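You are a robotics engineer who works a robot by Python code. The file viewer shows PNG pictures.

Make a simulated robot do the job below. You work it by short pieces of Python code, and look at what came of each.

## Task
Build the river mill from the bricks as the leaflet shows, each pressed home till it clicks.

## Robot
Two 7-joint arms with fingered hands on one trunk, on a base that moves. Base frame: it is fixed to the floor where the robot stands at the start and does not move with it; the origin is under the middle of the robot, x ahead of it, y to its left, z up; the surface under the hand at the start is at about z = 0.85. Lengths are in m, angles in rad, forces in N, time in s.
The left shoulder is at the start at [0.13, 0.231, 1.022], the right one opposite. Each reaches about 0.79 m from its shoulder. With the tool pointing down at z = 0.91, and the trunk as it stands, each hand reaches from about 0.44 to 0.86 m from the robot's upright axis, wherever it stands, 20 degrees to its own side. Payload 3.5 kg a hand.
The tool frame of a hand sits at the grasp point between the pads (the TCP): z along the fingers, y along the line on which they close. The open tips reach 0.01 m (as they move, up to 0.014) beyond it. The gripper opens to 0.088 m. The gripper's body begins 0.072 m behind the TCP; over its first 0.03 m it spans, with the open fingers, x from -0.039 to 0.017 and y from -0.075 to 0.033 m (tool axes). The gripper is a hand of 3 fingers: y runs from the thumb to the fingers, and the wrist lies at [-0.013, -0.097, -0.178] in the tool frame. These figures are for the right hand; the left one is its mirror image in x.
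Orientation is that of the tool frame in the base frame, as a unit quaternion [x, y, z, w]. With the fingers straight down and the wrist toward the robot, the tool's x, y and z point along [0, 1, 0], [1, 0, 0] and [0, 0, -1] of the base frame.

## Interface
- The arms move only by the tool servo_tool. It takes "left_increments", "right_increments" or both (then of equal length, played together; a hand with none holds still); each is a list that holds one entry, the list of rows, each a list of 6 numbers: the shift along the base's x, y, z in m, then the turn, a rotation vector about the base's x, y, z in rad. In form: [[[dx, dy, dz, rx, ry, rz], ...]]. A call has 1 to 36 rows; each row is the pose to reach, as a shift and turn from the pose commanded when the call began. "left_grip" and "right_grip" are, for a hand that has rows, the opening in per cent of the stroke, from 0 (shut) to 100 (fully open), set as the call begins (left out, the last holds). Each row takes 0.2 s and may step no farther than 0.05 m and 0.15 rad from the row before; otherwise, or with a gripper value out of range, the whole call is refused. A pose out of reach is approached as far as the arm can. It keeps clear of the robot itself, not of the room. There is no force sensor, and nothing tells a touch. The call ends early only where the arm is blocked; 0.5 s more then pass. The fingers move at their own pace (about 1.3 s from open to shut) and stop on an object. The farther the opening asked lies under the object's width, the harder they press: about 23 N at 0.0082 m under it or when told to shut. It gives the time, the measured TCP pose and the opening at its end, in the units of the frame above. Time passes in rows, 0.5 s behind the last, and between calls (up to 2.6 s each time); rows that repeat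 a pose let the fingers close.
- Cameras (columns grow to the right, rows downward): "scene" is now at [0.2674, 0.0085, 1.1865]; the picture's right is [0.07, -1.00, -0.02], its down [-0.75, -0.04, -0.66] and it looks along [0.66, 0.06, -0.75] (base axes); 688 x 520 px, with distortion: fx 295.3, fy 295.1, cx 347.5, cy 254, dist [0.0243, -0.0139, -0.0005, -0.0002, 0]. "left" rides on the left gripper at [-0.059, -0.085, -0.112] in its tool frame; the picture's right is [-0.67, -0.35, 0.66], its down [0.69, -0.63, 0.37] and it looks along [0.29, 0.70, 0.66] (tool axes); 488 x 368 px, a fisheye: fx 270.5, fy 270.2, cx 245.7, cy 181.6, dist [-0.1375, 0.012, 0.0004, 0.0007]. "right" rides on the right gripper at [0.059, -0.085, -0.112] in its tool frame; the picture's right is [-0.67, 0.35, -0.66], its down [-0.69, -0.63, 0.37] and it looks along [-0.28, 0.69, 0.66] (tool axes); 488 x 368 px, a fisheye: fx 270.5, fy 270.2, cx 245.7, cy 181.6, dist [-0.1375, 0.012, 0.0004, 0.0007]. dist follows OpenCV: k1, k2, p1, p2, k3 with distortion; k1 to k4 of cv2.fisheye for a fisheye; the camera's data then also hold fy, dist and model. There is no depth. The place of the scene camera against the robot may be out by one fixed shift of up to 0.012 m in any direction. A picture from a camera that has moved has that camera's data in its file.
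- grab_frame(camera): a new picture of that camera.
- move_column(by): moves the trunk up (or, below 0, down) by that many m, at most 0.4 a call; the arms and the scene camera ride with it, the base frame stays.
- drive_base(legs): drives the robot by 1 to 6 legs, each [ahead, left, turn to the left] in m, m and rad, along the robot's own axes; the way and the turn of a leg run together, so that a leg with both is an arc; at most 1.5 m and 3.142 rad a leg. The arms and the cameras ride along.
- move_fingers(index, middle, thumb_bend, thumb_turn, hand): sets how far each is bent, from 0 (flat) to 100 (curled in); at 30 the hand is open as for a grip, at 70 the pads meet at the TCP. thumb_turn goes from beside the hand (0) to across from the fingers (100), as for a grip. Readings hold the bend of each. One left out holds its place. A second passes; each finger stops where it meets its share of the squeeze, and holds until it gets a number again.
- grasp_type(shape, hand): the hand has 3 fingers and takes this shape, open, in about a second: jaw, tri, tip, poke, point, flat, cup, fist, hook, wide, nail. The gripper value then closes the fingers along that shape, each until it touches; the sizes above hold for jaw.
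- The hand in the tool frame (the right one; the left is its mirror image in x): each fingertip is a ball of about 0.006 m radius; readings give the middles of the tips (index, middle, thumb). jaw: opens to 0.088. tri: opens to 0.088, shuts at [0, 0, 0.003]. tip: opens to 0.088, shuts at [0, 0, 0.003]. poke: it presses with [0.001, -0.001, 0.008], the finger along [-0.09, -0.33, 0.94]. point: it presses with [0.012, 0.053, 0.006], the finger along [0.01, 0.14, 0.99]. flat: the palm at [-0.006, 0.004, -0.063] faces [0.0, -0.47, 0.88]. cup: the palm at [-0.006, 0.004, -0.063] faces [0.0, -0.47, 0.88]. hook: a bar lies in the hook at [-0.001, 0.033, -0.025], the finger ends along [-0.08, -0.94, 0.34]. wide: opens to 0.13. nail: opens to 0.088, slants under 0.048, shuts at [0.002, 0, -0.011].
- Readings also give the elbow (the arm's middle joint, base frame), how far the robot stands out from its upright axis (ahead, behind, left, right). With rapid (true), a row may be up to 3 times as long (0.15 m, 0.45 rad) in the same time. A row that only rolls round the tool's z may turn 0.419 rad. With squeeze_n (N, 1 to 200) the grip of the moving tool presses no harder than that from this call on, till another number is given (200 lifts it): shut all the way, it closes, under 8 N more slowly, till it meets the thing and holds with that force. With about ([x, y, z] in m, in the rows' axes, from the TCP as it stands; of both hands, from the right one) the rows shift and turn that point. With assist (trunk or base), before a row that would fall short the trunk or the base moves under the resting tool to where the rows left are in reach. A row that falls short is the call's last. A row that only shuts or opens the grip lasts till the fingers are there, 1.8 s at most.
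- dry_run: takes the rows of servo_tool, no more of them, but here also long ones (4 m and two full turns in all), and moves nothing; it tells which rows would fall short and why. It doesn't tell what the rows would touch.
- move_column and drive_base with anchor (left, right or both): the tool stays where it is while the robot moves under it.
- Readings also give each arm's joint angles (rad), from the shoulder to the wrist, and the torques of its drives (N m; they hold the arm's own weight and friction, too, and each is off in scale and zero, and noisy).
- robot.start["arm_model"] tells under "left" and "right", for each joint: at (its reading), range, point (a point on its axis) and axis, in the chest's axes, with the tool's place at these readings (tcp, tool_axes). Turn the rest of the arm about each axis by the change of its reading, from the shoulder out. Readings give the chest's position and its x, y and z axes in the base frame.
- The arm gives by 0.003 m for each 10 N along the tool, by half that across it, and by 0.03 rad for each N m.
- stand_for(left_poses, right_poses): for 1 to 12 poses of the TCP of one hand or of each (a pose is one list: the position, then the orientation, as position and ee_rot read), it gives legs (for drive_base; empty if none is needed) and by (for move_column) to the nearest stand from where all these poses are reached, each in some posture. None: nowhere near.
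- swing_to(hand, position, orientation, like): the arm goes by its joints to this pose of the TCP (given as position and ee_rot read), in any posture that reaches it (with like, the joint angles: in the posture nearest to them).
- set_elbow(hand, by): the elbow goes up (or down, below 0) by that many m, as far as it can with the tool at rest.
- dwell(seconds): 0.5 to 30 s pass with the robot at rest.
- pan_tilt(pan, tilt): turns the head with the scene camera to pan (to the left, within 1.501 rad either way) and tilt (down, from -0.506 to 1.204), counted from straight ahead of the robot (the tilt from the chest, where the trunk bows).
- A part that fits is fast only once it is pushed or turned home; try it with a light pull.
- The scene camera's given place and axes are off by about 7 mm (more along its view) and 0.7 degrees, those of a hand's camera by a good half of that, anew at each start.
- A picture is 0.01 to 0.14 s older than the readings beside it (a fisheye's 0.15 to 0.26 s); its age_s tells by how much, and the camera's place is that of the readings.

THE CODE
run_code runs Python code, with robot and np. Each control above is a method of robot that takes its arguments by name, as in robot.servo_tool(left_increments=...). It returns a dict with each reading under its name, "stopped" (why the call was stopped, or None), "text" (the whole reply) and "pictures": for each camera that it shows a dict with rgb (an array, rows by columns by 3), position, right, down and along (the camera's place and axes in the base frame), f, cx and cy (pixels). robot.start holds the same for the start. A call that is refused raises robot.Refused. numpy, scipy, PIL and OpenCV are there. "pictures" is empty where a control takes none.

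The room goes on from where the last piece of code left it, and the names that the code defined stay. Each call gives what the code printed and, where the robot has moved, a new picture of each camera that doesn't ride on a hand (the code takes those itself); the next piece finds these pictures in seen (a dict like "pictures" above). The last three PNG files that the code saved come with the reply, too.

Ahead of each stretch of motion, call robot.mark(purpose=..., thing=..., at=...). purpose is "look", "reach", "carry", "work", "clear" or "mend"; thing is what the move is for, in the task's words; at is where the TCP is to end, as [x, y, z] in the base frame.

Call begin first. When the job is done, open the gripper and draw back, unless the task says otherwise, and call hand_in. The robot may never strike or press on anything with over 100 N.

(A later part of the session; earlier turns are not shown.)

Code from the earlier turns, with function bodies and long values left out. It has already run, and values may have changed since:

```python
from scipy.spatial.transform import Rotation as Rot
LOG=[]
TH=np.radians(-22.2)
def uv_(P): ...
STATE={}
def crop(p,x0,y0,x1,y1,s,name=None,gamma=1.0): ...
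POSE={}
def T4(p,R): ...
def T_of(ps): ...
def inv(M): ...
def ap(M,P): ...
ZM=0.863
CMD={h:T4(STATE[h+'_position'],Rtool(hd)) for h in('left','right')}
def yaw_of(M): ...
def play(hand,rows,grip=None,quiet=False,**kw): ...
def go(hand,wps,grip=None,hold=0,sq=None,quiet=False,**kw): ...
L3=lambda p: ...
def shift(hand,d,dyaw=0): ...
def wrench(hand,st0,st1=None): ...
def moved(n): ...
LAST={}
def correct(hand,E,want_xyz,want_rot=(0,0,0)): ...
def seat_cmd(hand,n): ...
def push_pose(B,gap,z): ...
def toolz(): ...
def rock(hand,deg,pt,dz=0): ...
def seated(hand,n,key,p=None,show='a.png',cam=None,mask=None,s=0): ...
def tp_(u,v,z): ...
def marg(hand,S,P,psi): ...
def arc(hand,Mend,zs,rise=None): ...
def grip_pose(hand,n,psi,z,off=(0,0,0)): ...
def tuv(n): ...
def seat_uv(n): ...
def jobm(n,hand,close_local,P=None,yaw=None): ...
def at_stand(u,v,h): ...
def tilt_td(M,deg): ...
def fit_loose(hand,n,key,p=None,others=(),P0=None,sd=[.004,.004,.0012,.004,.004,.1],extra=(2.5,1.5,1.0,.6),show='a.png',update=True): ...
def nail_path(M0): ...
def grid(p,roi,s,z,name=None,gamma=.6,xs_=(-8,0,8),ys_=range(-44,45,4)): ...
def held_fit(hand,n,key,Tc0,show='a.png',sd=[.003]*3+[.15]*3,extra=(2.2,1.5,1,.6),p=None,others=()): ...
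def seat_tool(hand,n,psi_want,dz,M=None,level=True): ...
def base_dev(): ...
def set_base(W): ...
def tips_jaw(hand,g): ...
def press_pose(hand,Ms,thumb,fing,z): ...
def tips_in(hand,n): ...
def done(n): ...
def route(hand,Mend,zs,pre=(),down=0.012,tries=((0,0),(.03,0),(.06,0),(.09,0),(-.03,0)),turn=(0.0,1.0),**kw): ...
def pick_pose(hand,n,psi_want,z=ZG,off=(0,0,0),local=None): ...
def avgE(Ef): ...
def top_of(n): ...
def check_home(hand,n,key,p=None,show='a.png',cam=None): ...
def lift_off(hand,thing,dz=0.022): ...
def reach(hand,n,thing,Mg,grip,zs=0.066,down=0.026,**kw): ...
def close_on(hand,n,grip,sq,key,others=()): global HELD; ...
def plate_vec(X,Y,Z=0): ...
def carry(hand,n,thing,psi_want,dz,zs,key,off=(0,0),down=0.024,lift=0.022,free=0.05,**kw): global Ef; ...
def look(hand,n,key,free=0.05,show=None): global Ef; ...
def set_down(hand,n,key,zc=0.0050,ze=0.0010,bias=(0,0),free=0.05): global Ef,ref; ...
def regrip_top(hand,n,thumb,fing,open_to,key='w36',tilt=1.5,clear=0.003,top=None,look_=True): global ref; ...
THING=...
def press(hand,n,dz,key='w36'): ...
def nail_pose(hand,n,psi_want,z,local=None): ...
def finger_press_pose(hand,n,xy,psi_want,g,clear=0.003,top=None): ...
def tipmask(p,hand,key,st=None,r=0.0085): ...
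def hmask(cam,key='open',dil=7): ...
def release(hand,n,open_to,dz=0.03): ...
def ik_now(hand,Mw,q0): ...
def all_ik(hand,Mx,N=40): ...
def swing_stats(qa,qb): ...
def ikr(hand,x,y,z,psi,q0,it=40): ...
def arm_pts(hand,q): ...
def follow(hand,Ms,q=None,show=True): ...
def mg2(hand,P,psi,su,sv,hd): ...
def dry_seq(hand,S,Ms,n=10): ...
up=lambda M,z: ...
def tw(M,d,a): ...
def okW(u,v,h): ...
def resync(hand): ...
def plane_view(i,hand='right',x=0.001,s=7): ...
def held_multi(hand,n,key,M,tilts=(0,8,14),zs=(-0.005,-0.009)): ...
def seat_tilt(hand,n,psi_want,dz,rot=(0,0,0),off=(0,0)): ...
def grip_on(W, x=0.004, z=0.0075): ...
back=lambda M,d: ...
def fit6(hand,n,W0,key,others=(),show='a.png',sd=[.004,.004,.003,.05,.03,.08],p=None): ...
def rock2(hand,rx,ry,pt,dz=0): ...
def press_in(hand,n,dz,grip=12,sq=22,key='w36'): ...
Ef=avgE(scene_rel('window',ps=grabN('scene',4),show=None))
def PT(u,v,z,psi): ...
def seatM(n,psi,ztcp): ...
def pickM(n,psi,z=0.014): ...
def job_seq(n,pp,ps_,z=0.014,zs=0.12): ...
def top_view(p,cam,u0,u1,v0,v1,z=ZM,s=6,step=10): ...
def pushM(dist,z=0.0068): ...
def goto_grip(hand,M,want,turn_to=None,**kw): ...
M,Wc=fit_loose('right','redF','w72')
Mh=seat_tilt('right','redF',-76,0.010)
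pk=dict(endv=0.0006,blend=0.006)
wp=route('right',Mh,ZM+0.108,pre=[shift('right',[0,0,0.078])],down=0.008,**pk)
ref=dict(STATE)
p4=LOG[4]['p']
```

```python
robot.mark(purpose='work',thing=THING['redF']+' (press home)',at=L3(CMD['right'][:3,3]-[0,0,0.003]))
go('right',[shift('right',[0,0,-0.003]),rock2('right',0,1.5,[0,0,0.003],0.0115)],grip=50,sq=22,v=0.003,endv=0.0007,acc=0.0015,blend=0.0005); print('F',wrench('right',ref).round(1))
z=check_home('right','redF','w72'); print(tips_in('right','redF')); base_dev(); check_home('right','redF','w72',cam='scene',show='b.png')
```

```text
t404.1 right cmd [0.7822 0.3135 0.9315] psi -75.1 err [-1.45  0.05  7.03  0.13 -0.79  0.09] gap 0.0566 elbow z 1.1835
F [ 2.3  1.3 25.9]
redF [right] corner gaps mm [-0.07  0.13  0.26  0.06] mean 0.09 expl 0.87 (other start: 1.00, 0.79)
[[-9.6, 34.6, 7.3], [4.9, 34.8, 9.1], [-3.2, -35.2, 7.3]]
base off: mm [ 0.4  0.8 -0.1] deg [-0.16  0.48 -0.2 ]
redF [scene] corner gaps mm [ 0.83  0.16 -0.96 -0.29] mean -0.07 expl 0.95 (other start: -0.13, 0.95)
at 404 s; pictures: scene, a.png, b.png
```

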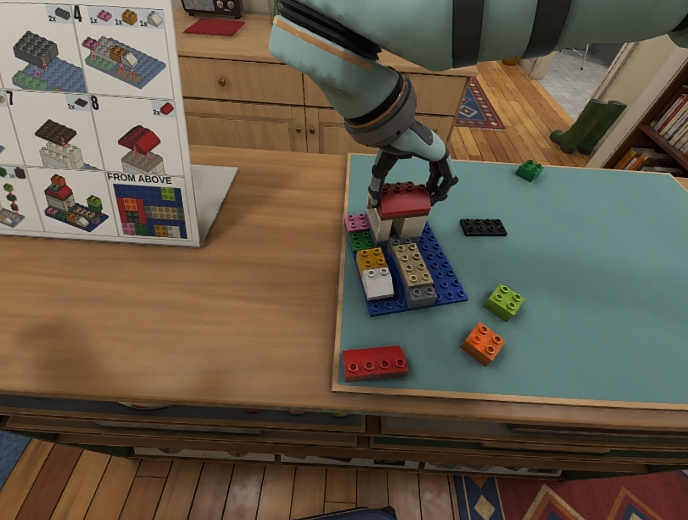

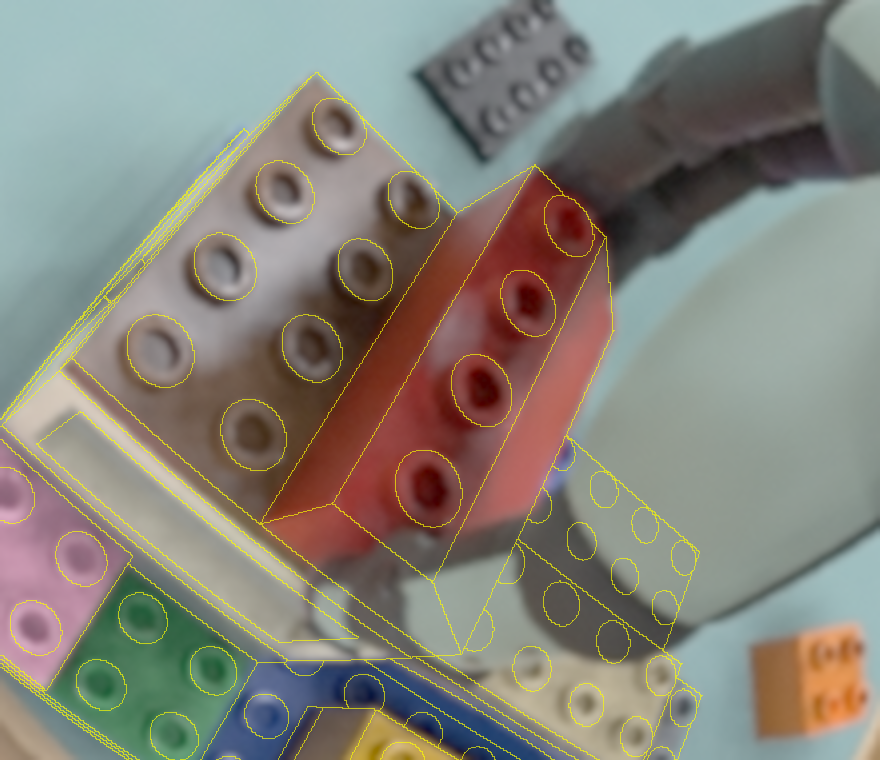

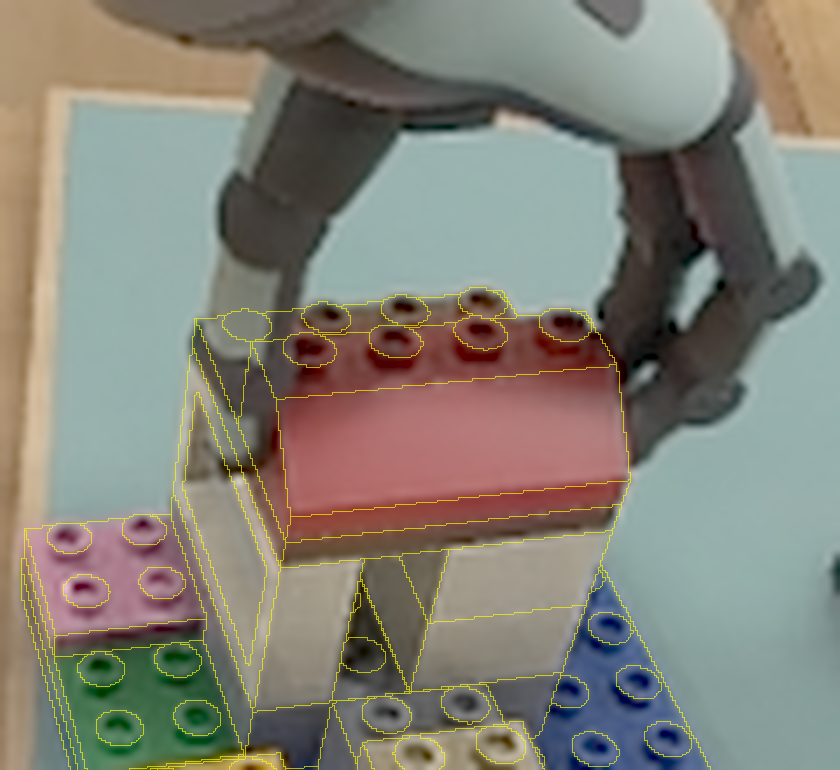

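```python
go('right',[shift('right',[0,0,-0.0014])],v=0.0025,endv=0.0014,acc=0.002,quiet=True); print('F',wrench('right',ref).round(1))
release('right','redF',88,dz=0.040); z=check_home('right','redF','w72',show='b.png'); z2=check_home('right','redF','w72',cam='scene',show=None)
assert z.max()<0.8
set_base(LAST['Tb_world']); done('redF')
Mg=pick_pose('right','redN',-82,z=0.0142,local=0,off=(0.002,0,0)); print(np.degrees(yaw_of(Mg)-TH),(inv(Mg)@T_of(POSE['redN'])).round(4)[:3])
reach('right','redN',THING['redN'],up(Mg,0.022),88,zs=0.112,down=0.03)
M,Wc=fit_loose('right','redN','w72'); print(STATE['right_joint angles'])
```

```text
F [ 2.1  1.7 28.1]
redF [right] corner gaps mm [-0.24 -0.86 -1.02 -0.4 ] mean -0.63 expl 0.95 (other start: -0.50, 0.94)
redF [scene] corner gaps mm [ 0.82  0.42 -1.12 -0.71] mean -0.15 expl 0.98 (other start: -0.19, 0.98)
done: ['greenP', 'brownP', 'greyA', 'greyB', 'pink', 'yellow', 'white', 'arch', 'tan', 'creamB', 'creamA', 'window', 'brown44', 'redF']
-81.55525528874394 [[-0.     -1.      0.      0.0005]
 [-1.      0.      0.     -0.0007]
 [ 0.      0.     -1.      0.0142]]
t408.4 right cmd [0.6244 0.4114 0.895 ] psi -81.6 err [-0.75 -1.38 -1.93 -0.15 -0.33 -0.03] gap 0.0773 elbow z 1.1522
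redN in tool [-0.2  0.  39.7] table [0.4227 0.6165 0.8543] yaw 98.6 cmd frame [0.4224 0.6167 0.8553] expl 0.92 moved [-1.   0.4 -4.5  0.1  0.1  0.1]
[2.3, 0.648, -1.522, 2.101, -1.93, 2.398, -0.576]
at 408 s; pictures: scene, b.png, a.png
```

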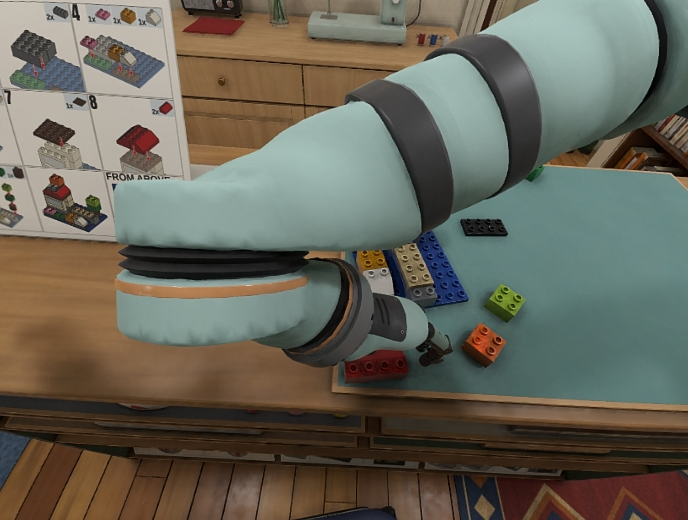

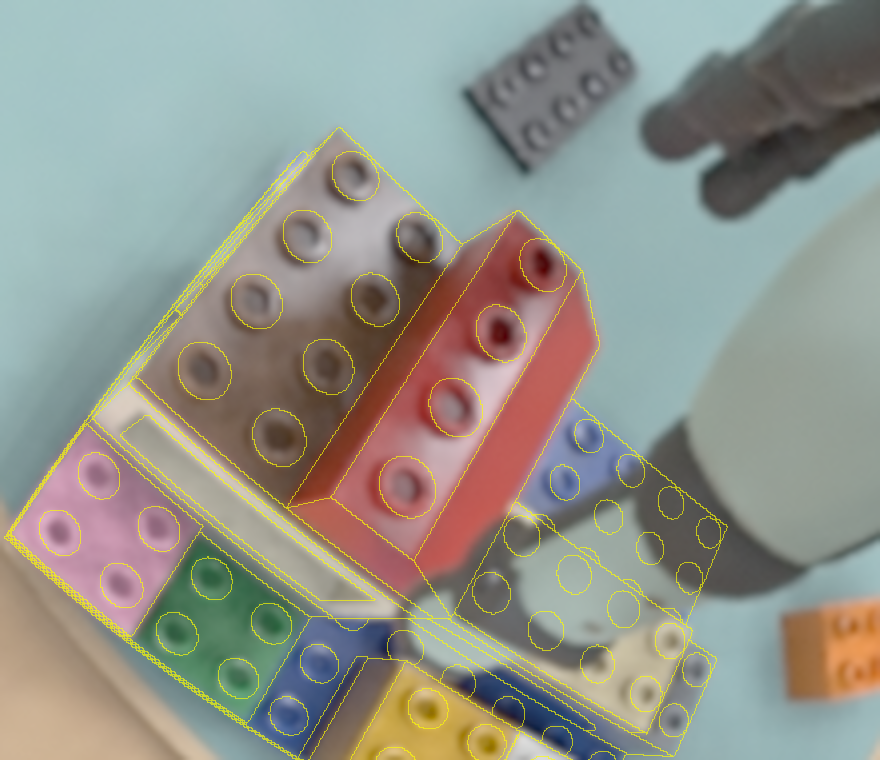

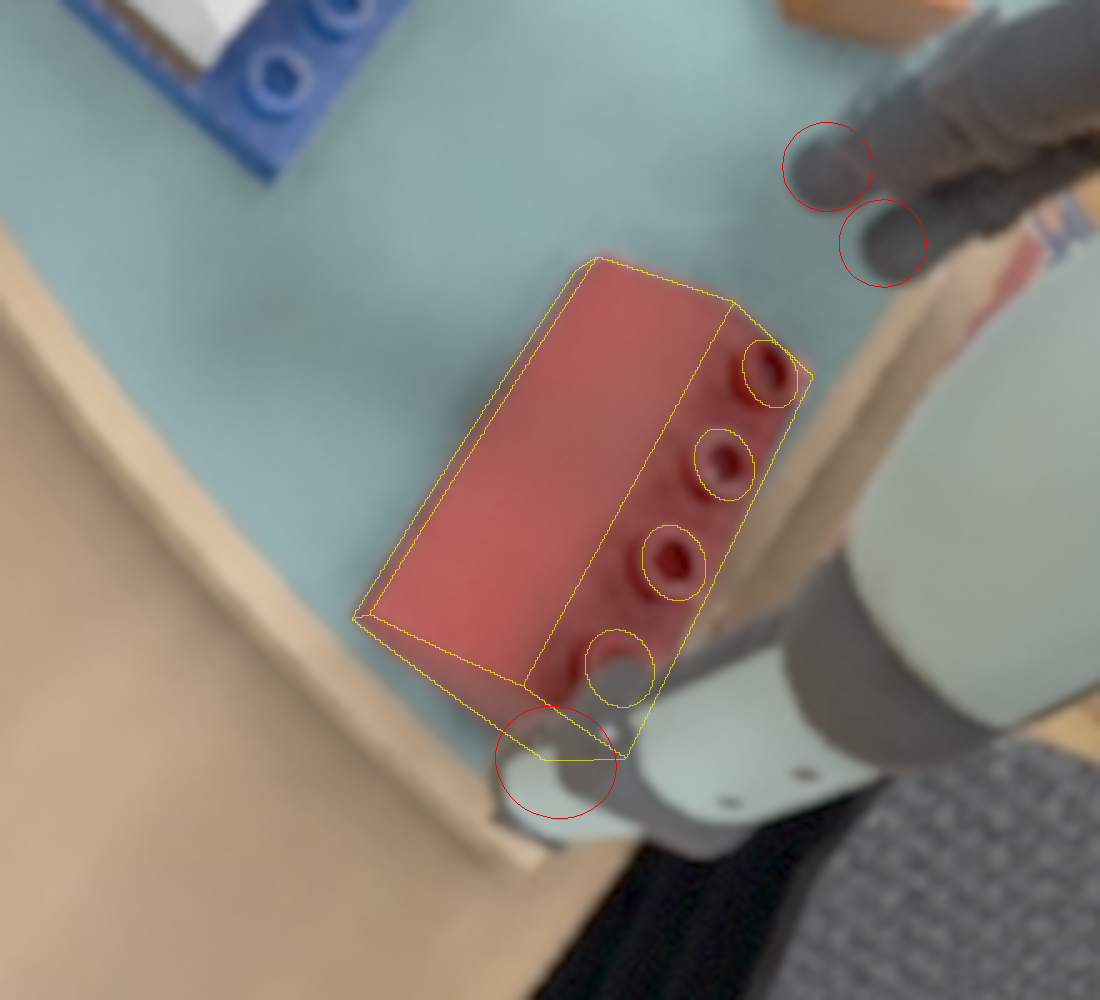

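```python
ref=dict(STATE); go('right',[CMD['right']@T4([0,-0.0008,0.022],np.eye(3))],v=0.012,acc=0.008,endv=0.001); print('F',wrench('right',ref).round(1))
M,Wc=fit_loose('right','redN','w72'); print((ap(inv(M),np.array(STATE['right_fingertips']))*1e3).round(1))
```

```text
t409.4 right cmd [0.6245 0.4122 0.873 ] psi -81.6 err [-1.54 -0.76 -0.03 -0.15 -0.33 -0.03] gap 0.0773 elbow z 1.1336
F [ 0.4 -0.1 -0.3]
redN in tool [ 0.1 -1.2 16.4] table [0.4215 0.6165 0.8563] yaw 98.4 cmd frame [0.4224 0.6188 0.8566] expl 0.92 moved [ 0.2  1.2 -2.6  0.   0.1 -0.2]
[[-46.7  -4.5  12.9]
 [-45.5   8.9  11.4]
 [ 43.6  -0.6  14.4]]
at 409 s; pictures: scene, a.png
```

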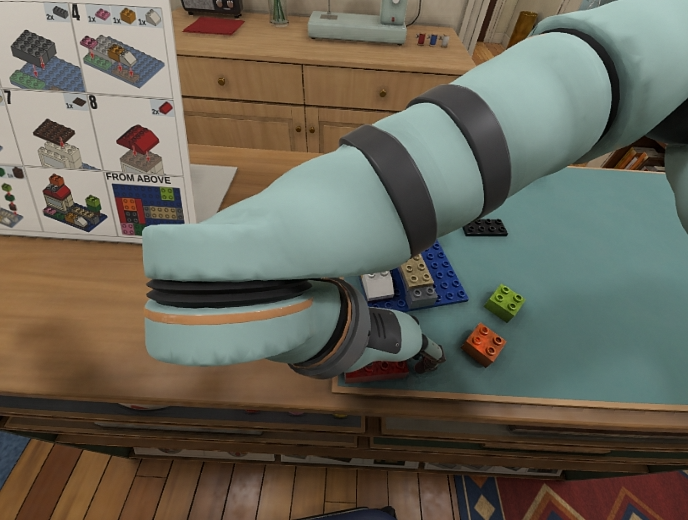

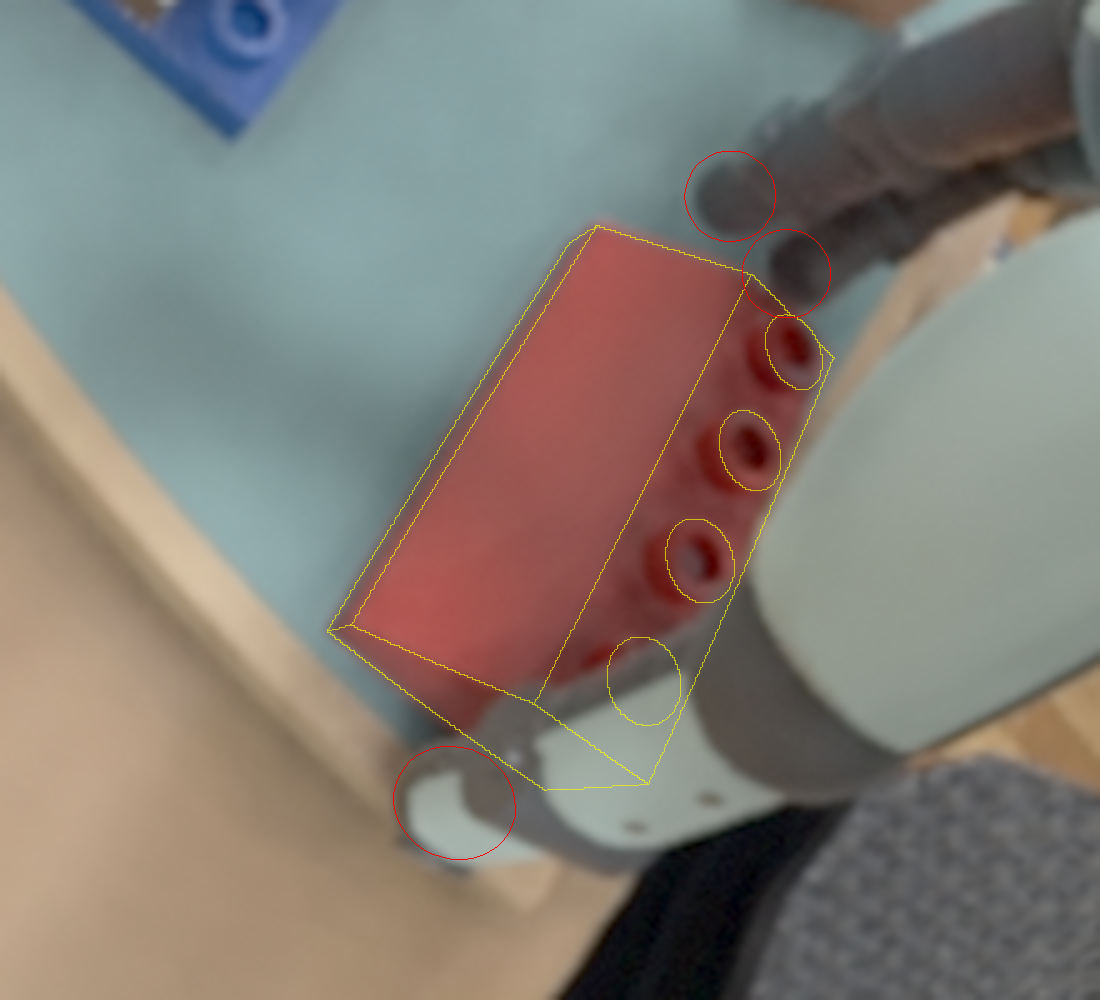

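```python
go('right',[CMD['right']@T4([0,-0.001,0.001],np.eye(3))],endv=0.004,grip=56,sq=9,hold=2)
HELD=held_fit('right','redN','w72',T4([0,0.001,-0.001],np.eye(3))@M,sd=[.003]*3+[.05]*3,extra=(1.8,1,.6),show='b.png'); moved('redN')
assert 0.055<STATE['right_finger_gap']<0.066
Mh=seat_tilt('right','redN',-76,0.010,off=(-0.0035,0)); print(uv_(Mh[:3,3]),Mh[:3,2],np.degrees(yaw_of(Mh)-TH))
robot.mark(purpose='carry',thing=THING['redN'],at=L3(Mh[:3,3]-[0,0,.007]))
pk=dict(endv=0.0006,blend=0.005)
wp=route('right',Mh,ZM+0.123,pre=[shift('right',[0,0,0.035])],down=0.022,**pk); print([uv_(w[:3,3])[0].round(3) for w in wp]); go('right',wp,**pk)
look('right','redN','w72',free=0.08,show='b.png'); base_dev(); print(tips_in('right','redN'),STATE['right_joint angles'])
```

```text
t410.5 right cmd [0.6248 0.4131 0.872 ] psi -81.6 err [-1.38 -1.13  0.17 -0.15 -0.33 -0.03] gap 0.0604 elbow z 1.1313
redN in tool mm [-0.25  2.06 14.04] up axis deg [ 1.6 -0.8] x axis -90.6 expl 0.91 tips in part [[-35.3, -4.7, 10.8], [-36.4, 10.1, 10.5], [37.6, -1.2, 10.8]]
[[0.6358 0.5951 0.9533]] [ 0.0298  0.0097 -0.9995] -76.61457989925202
[array([0.422, 0.619, 0.907]), array([0.467, 0.614, 0.982]), array([0.549, 0.605, 0.982]), array([0.632, 0.596, 0.982]), array([0.636, 0.595, 0.975]), array([0.636, 0.595, 0.953])]
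t413.2 right cmd [0.8135 0.3107 0.9533] psi -76.6 err [-1.52 -2.73 -1.6   0.1  -0.3  -0.12] gap 0.0586 elbow z 1.1951
redN vs seat dXYZ [-2.94  1.84 11.07] rot [-1.   -0.   -0.37] expl 0.96 sd mm [[0.03, 0.04, 0.09], [0.17, 0.11, 0.17]] | base shift [ 0.4 -0.9 -1.5 -0.1  0.2  0. ]
   in tool [ 0.3   0.89 13.09] tilt [1.7 0.2]
   scene dXYZ [-1.82  1.89 11.68] rot [ 0.14 -0.51 -1.95] expl 0.94 chi 1.0 => fused [-2.82  2.08 10.81] +- [0.18 0.23 0.29]
base off: mm [ 0.2 -1.  -1.6] deg [-0.14  0.16  0.02]
[[-7.6, 36.9, 19.3], [7.4, 37.1, 20.1], [-3.8, -33.5, 22.1]] [2.471, 0.745, -1.922, 1.504, -2.093, 2.274, -1.398]
at 413 s; pictures: scene, a.png, b.png
```

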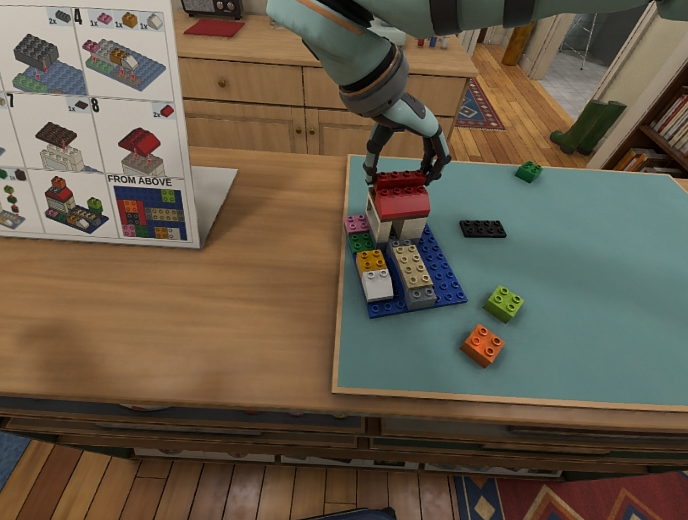

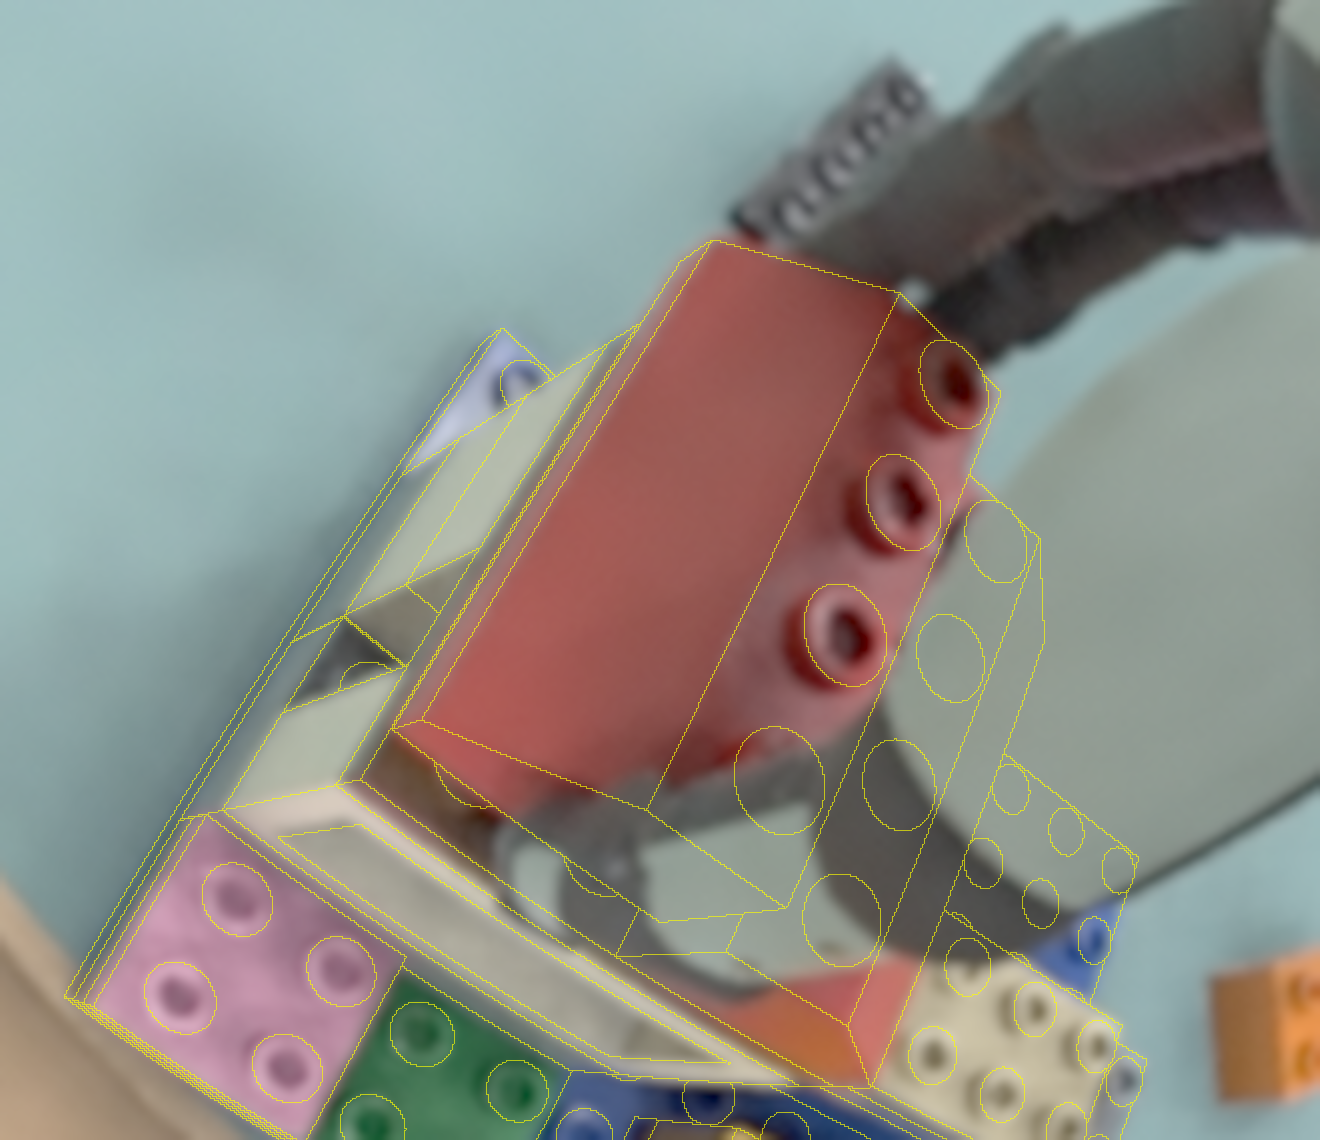

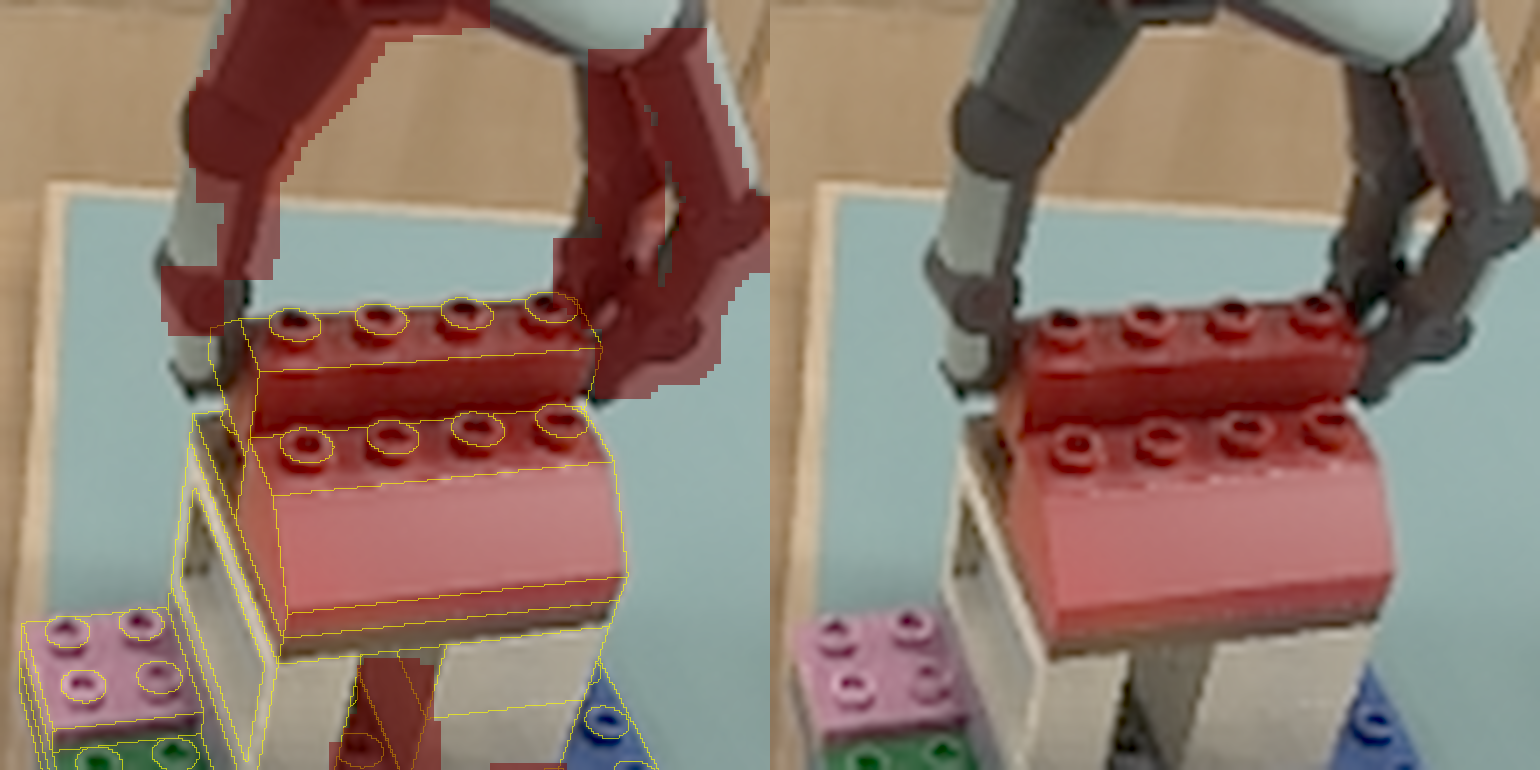

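```python
ref=dict(STATE)
go('right',[correct('right',Ef,[-0.0008,0,0.008]),correct('right',Ef,[-0.0005,0,0.0058])],v=0.004,acc=0.004,endv=0.001,blend=0.0005); print('F',wrench('right',ref).round(1))
look('right','redN','w72',free=0.08,show='b.png'); base_dev()
```

```text
t414.0 right cmd [0.8115 0.3133 0.9483] psi -75.8 err [-0.79 -0.37 -0.48  0.06 -0.3  -0.06] gap 0.0593 elbow z 1.193
F [ 0.4  0.  -0.3]
redN vs seat dXYZ [-2.32 -1.19  7.23] rot [ 0.15  1.38 -0.64] expl 0.96 sd mm [[0.03, 0.04, 0.09], [0.19, 0.13, 0.2]] | base shift [-0.3 -1.5 -0.9 -0.1  0.1 -0.1]
   in tool [ 0.77  0.99 13.2 ] tilt [ 0.7 -0.2]
   scene dXYZ [-1.24 -1.45  8.23] rot [ 1.81  2.19 -2.74] expl 0.94 chi 0.7 => fused [-2.32 -1.14  7.25] +- [0.18 0.23 0.3 ]
base off: mm [-0.3 -1.8 -1. ] deg [-0.13  0.05 -0.11]
at 414 s; pictures: scene, a.png, b.png
```

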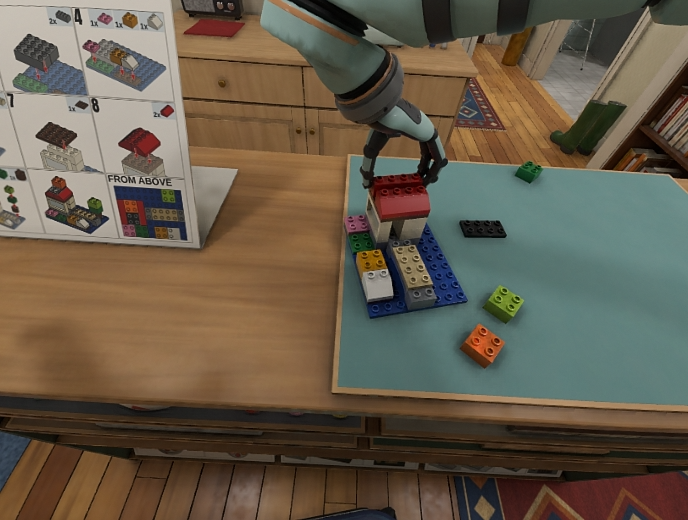

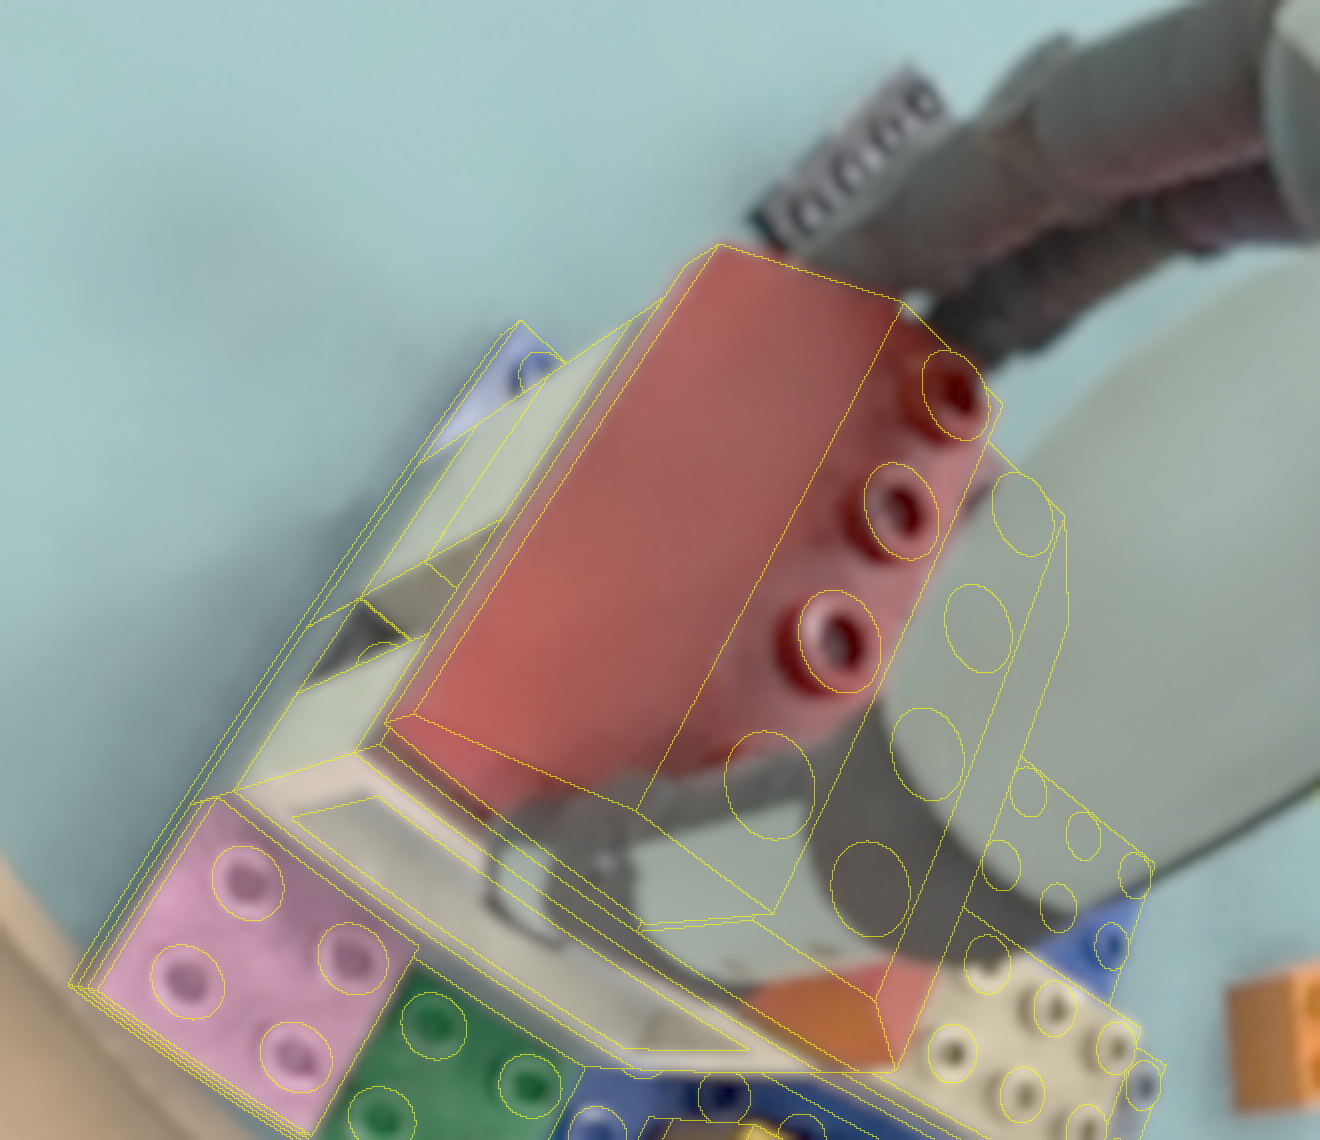

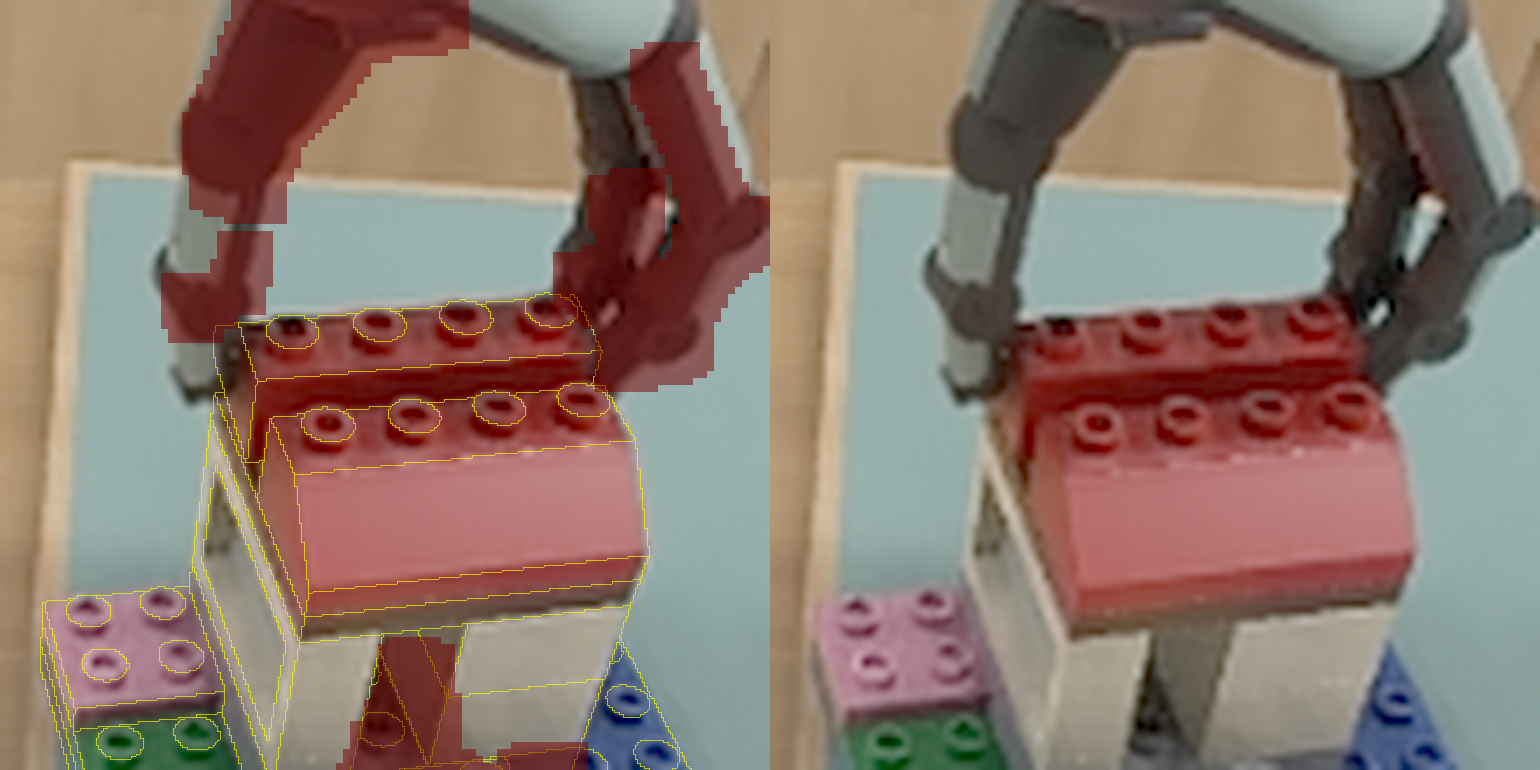

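```python
Ef[:3,:3]=Rot.from_rotvec(np.radians([0.2,1.0,-0.8])).as_matrix()
go('right',[correct('right',Ef,[-0.0004,-0.0002,0.0056])],v=0.003,acc=0.003,endv=0.001,blend=0.0005); print('F',wrench('right',ref).round(1))
look('right','redN','w72',free=0.08,show='b.png'); base_dev(); print(tips_in('right','redN'))
```

```text
t414.5 right cmd [0.8097 0.3125 0.9466] psi -75.0 err [ 0.53 -0.43 -1.05  0.   -0.36 -0.05] gap 0.0595 elbow z 1.1934
F [ 1.2  0.9 -0.6]
redN vs seat dXYZ [-0.58 -1.    4.01] rot [1.18 0.07 1.19] expl 0.96 sd mm [[0.02, 0.04, 0.09], [0.2, 0.14, 0.22]] | base shift [ 1.6 -0.6 -0.4 -0.2 -0.3  0.3]
   in tool [-0.12  1.49 13.75] tilt [ 1.4 -1.3]
   scene dXYZ [ 0.9  -1.91  5.92] rot [ 1.23  0.58 -0.59] expl 0.94 chi 0.8 => fused [-0.75 -1.24  4.44] +- [0.18 0.23 0.29]
base off: mm [ 2.  -0.4  0. ] deg [-0.18 -0.34  0.35]
[[-4.8, 33.8, 14.9], [8.8, 33.5, 15.1], [-0.9, -37.1, 15.3]]
at 415 s; pictures: scene, a.png, b.png
```

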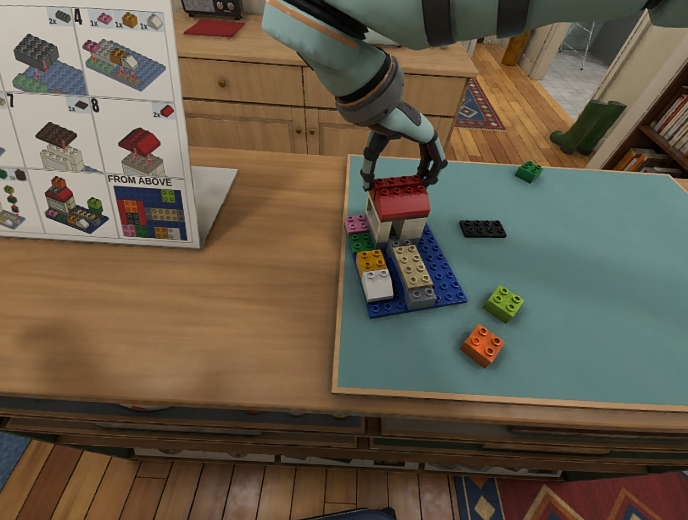

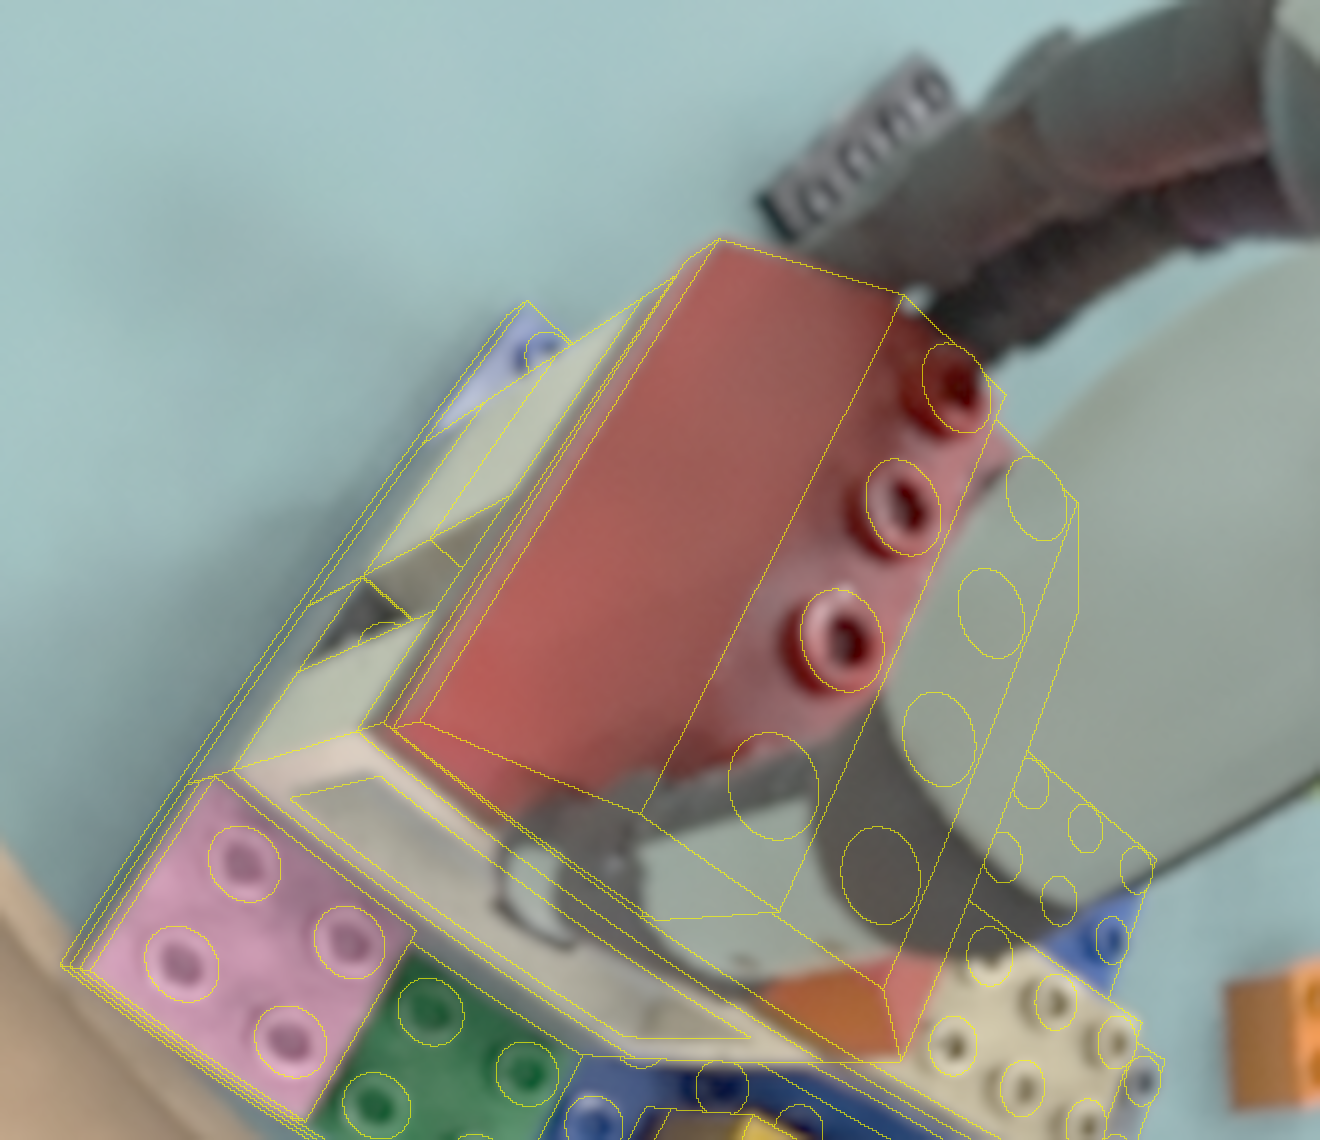

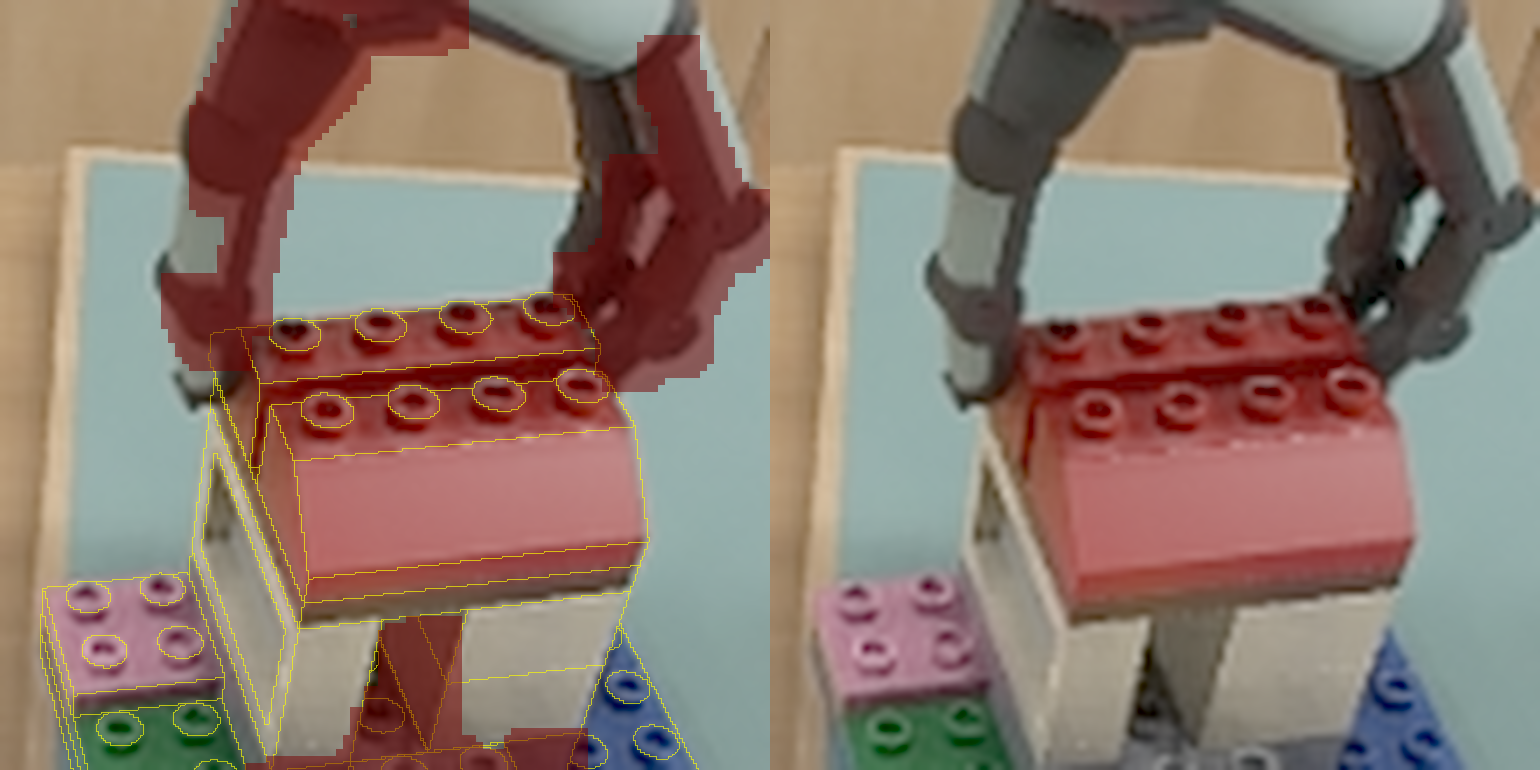

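```python
Ef[:3,:3]=Rot.from_rotvec(np.radians([1.0,0,0.7])).as_matrix(); Ef[:3,3]=[-0.0005,-0.00125,0.0044]
set_down('right','redN','w72',zc=0.0049,ze=0.0012,bias=(-0.0001,0)); base_dev()
```

```text
t415.4 right cmd [0.8091 0.3111 0.9435] psi -75.7 err [-0.87 -1.02  1.43 -0.33 -0.72  0.19] gap 0.0594 elbow z 1.192
F [-0.2 -1.5  5.3]
redN vs seat dXYZ [0.54 0.81 2.67] rot [-0.48  1.32  0.15] expl 0.96 sd mm [[0.02, 0.04, 0.09], [0.14, 0.08, 0.15]] | base shift [-0.1  0.  -0.5  0.  -0.2  0. ]
   scene dXYZ [1.67 0.35 4.7 ] rot [ 0.17  1.45 -1.46] expl 0.94 chi 3.5 => fused [0.31 0.55 3.28] +- [0.17 0.23 0.29]
tips [[-2.7, 36.1, 12.1], [10.9, 35.7, 12.4], [1.0, -34.8, 13.7]]
base off: mm [-0.7  0.8 -0.5] deg [-0.06  0.06  0.02]
at 415 s; pictures: scene, a.png
```

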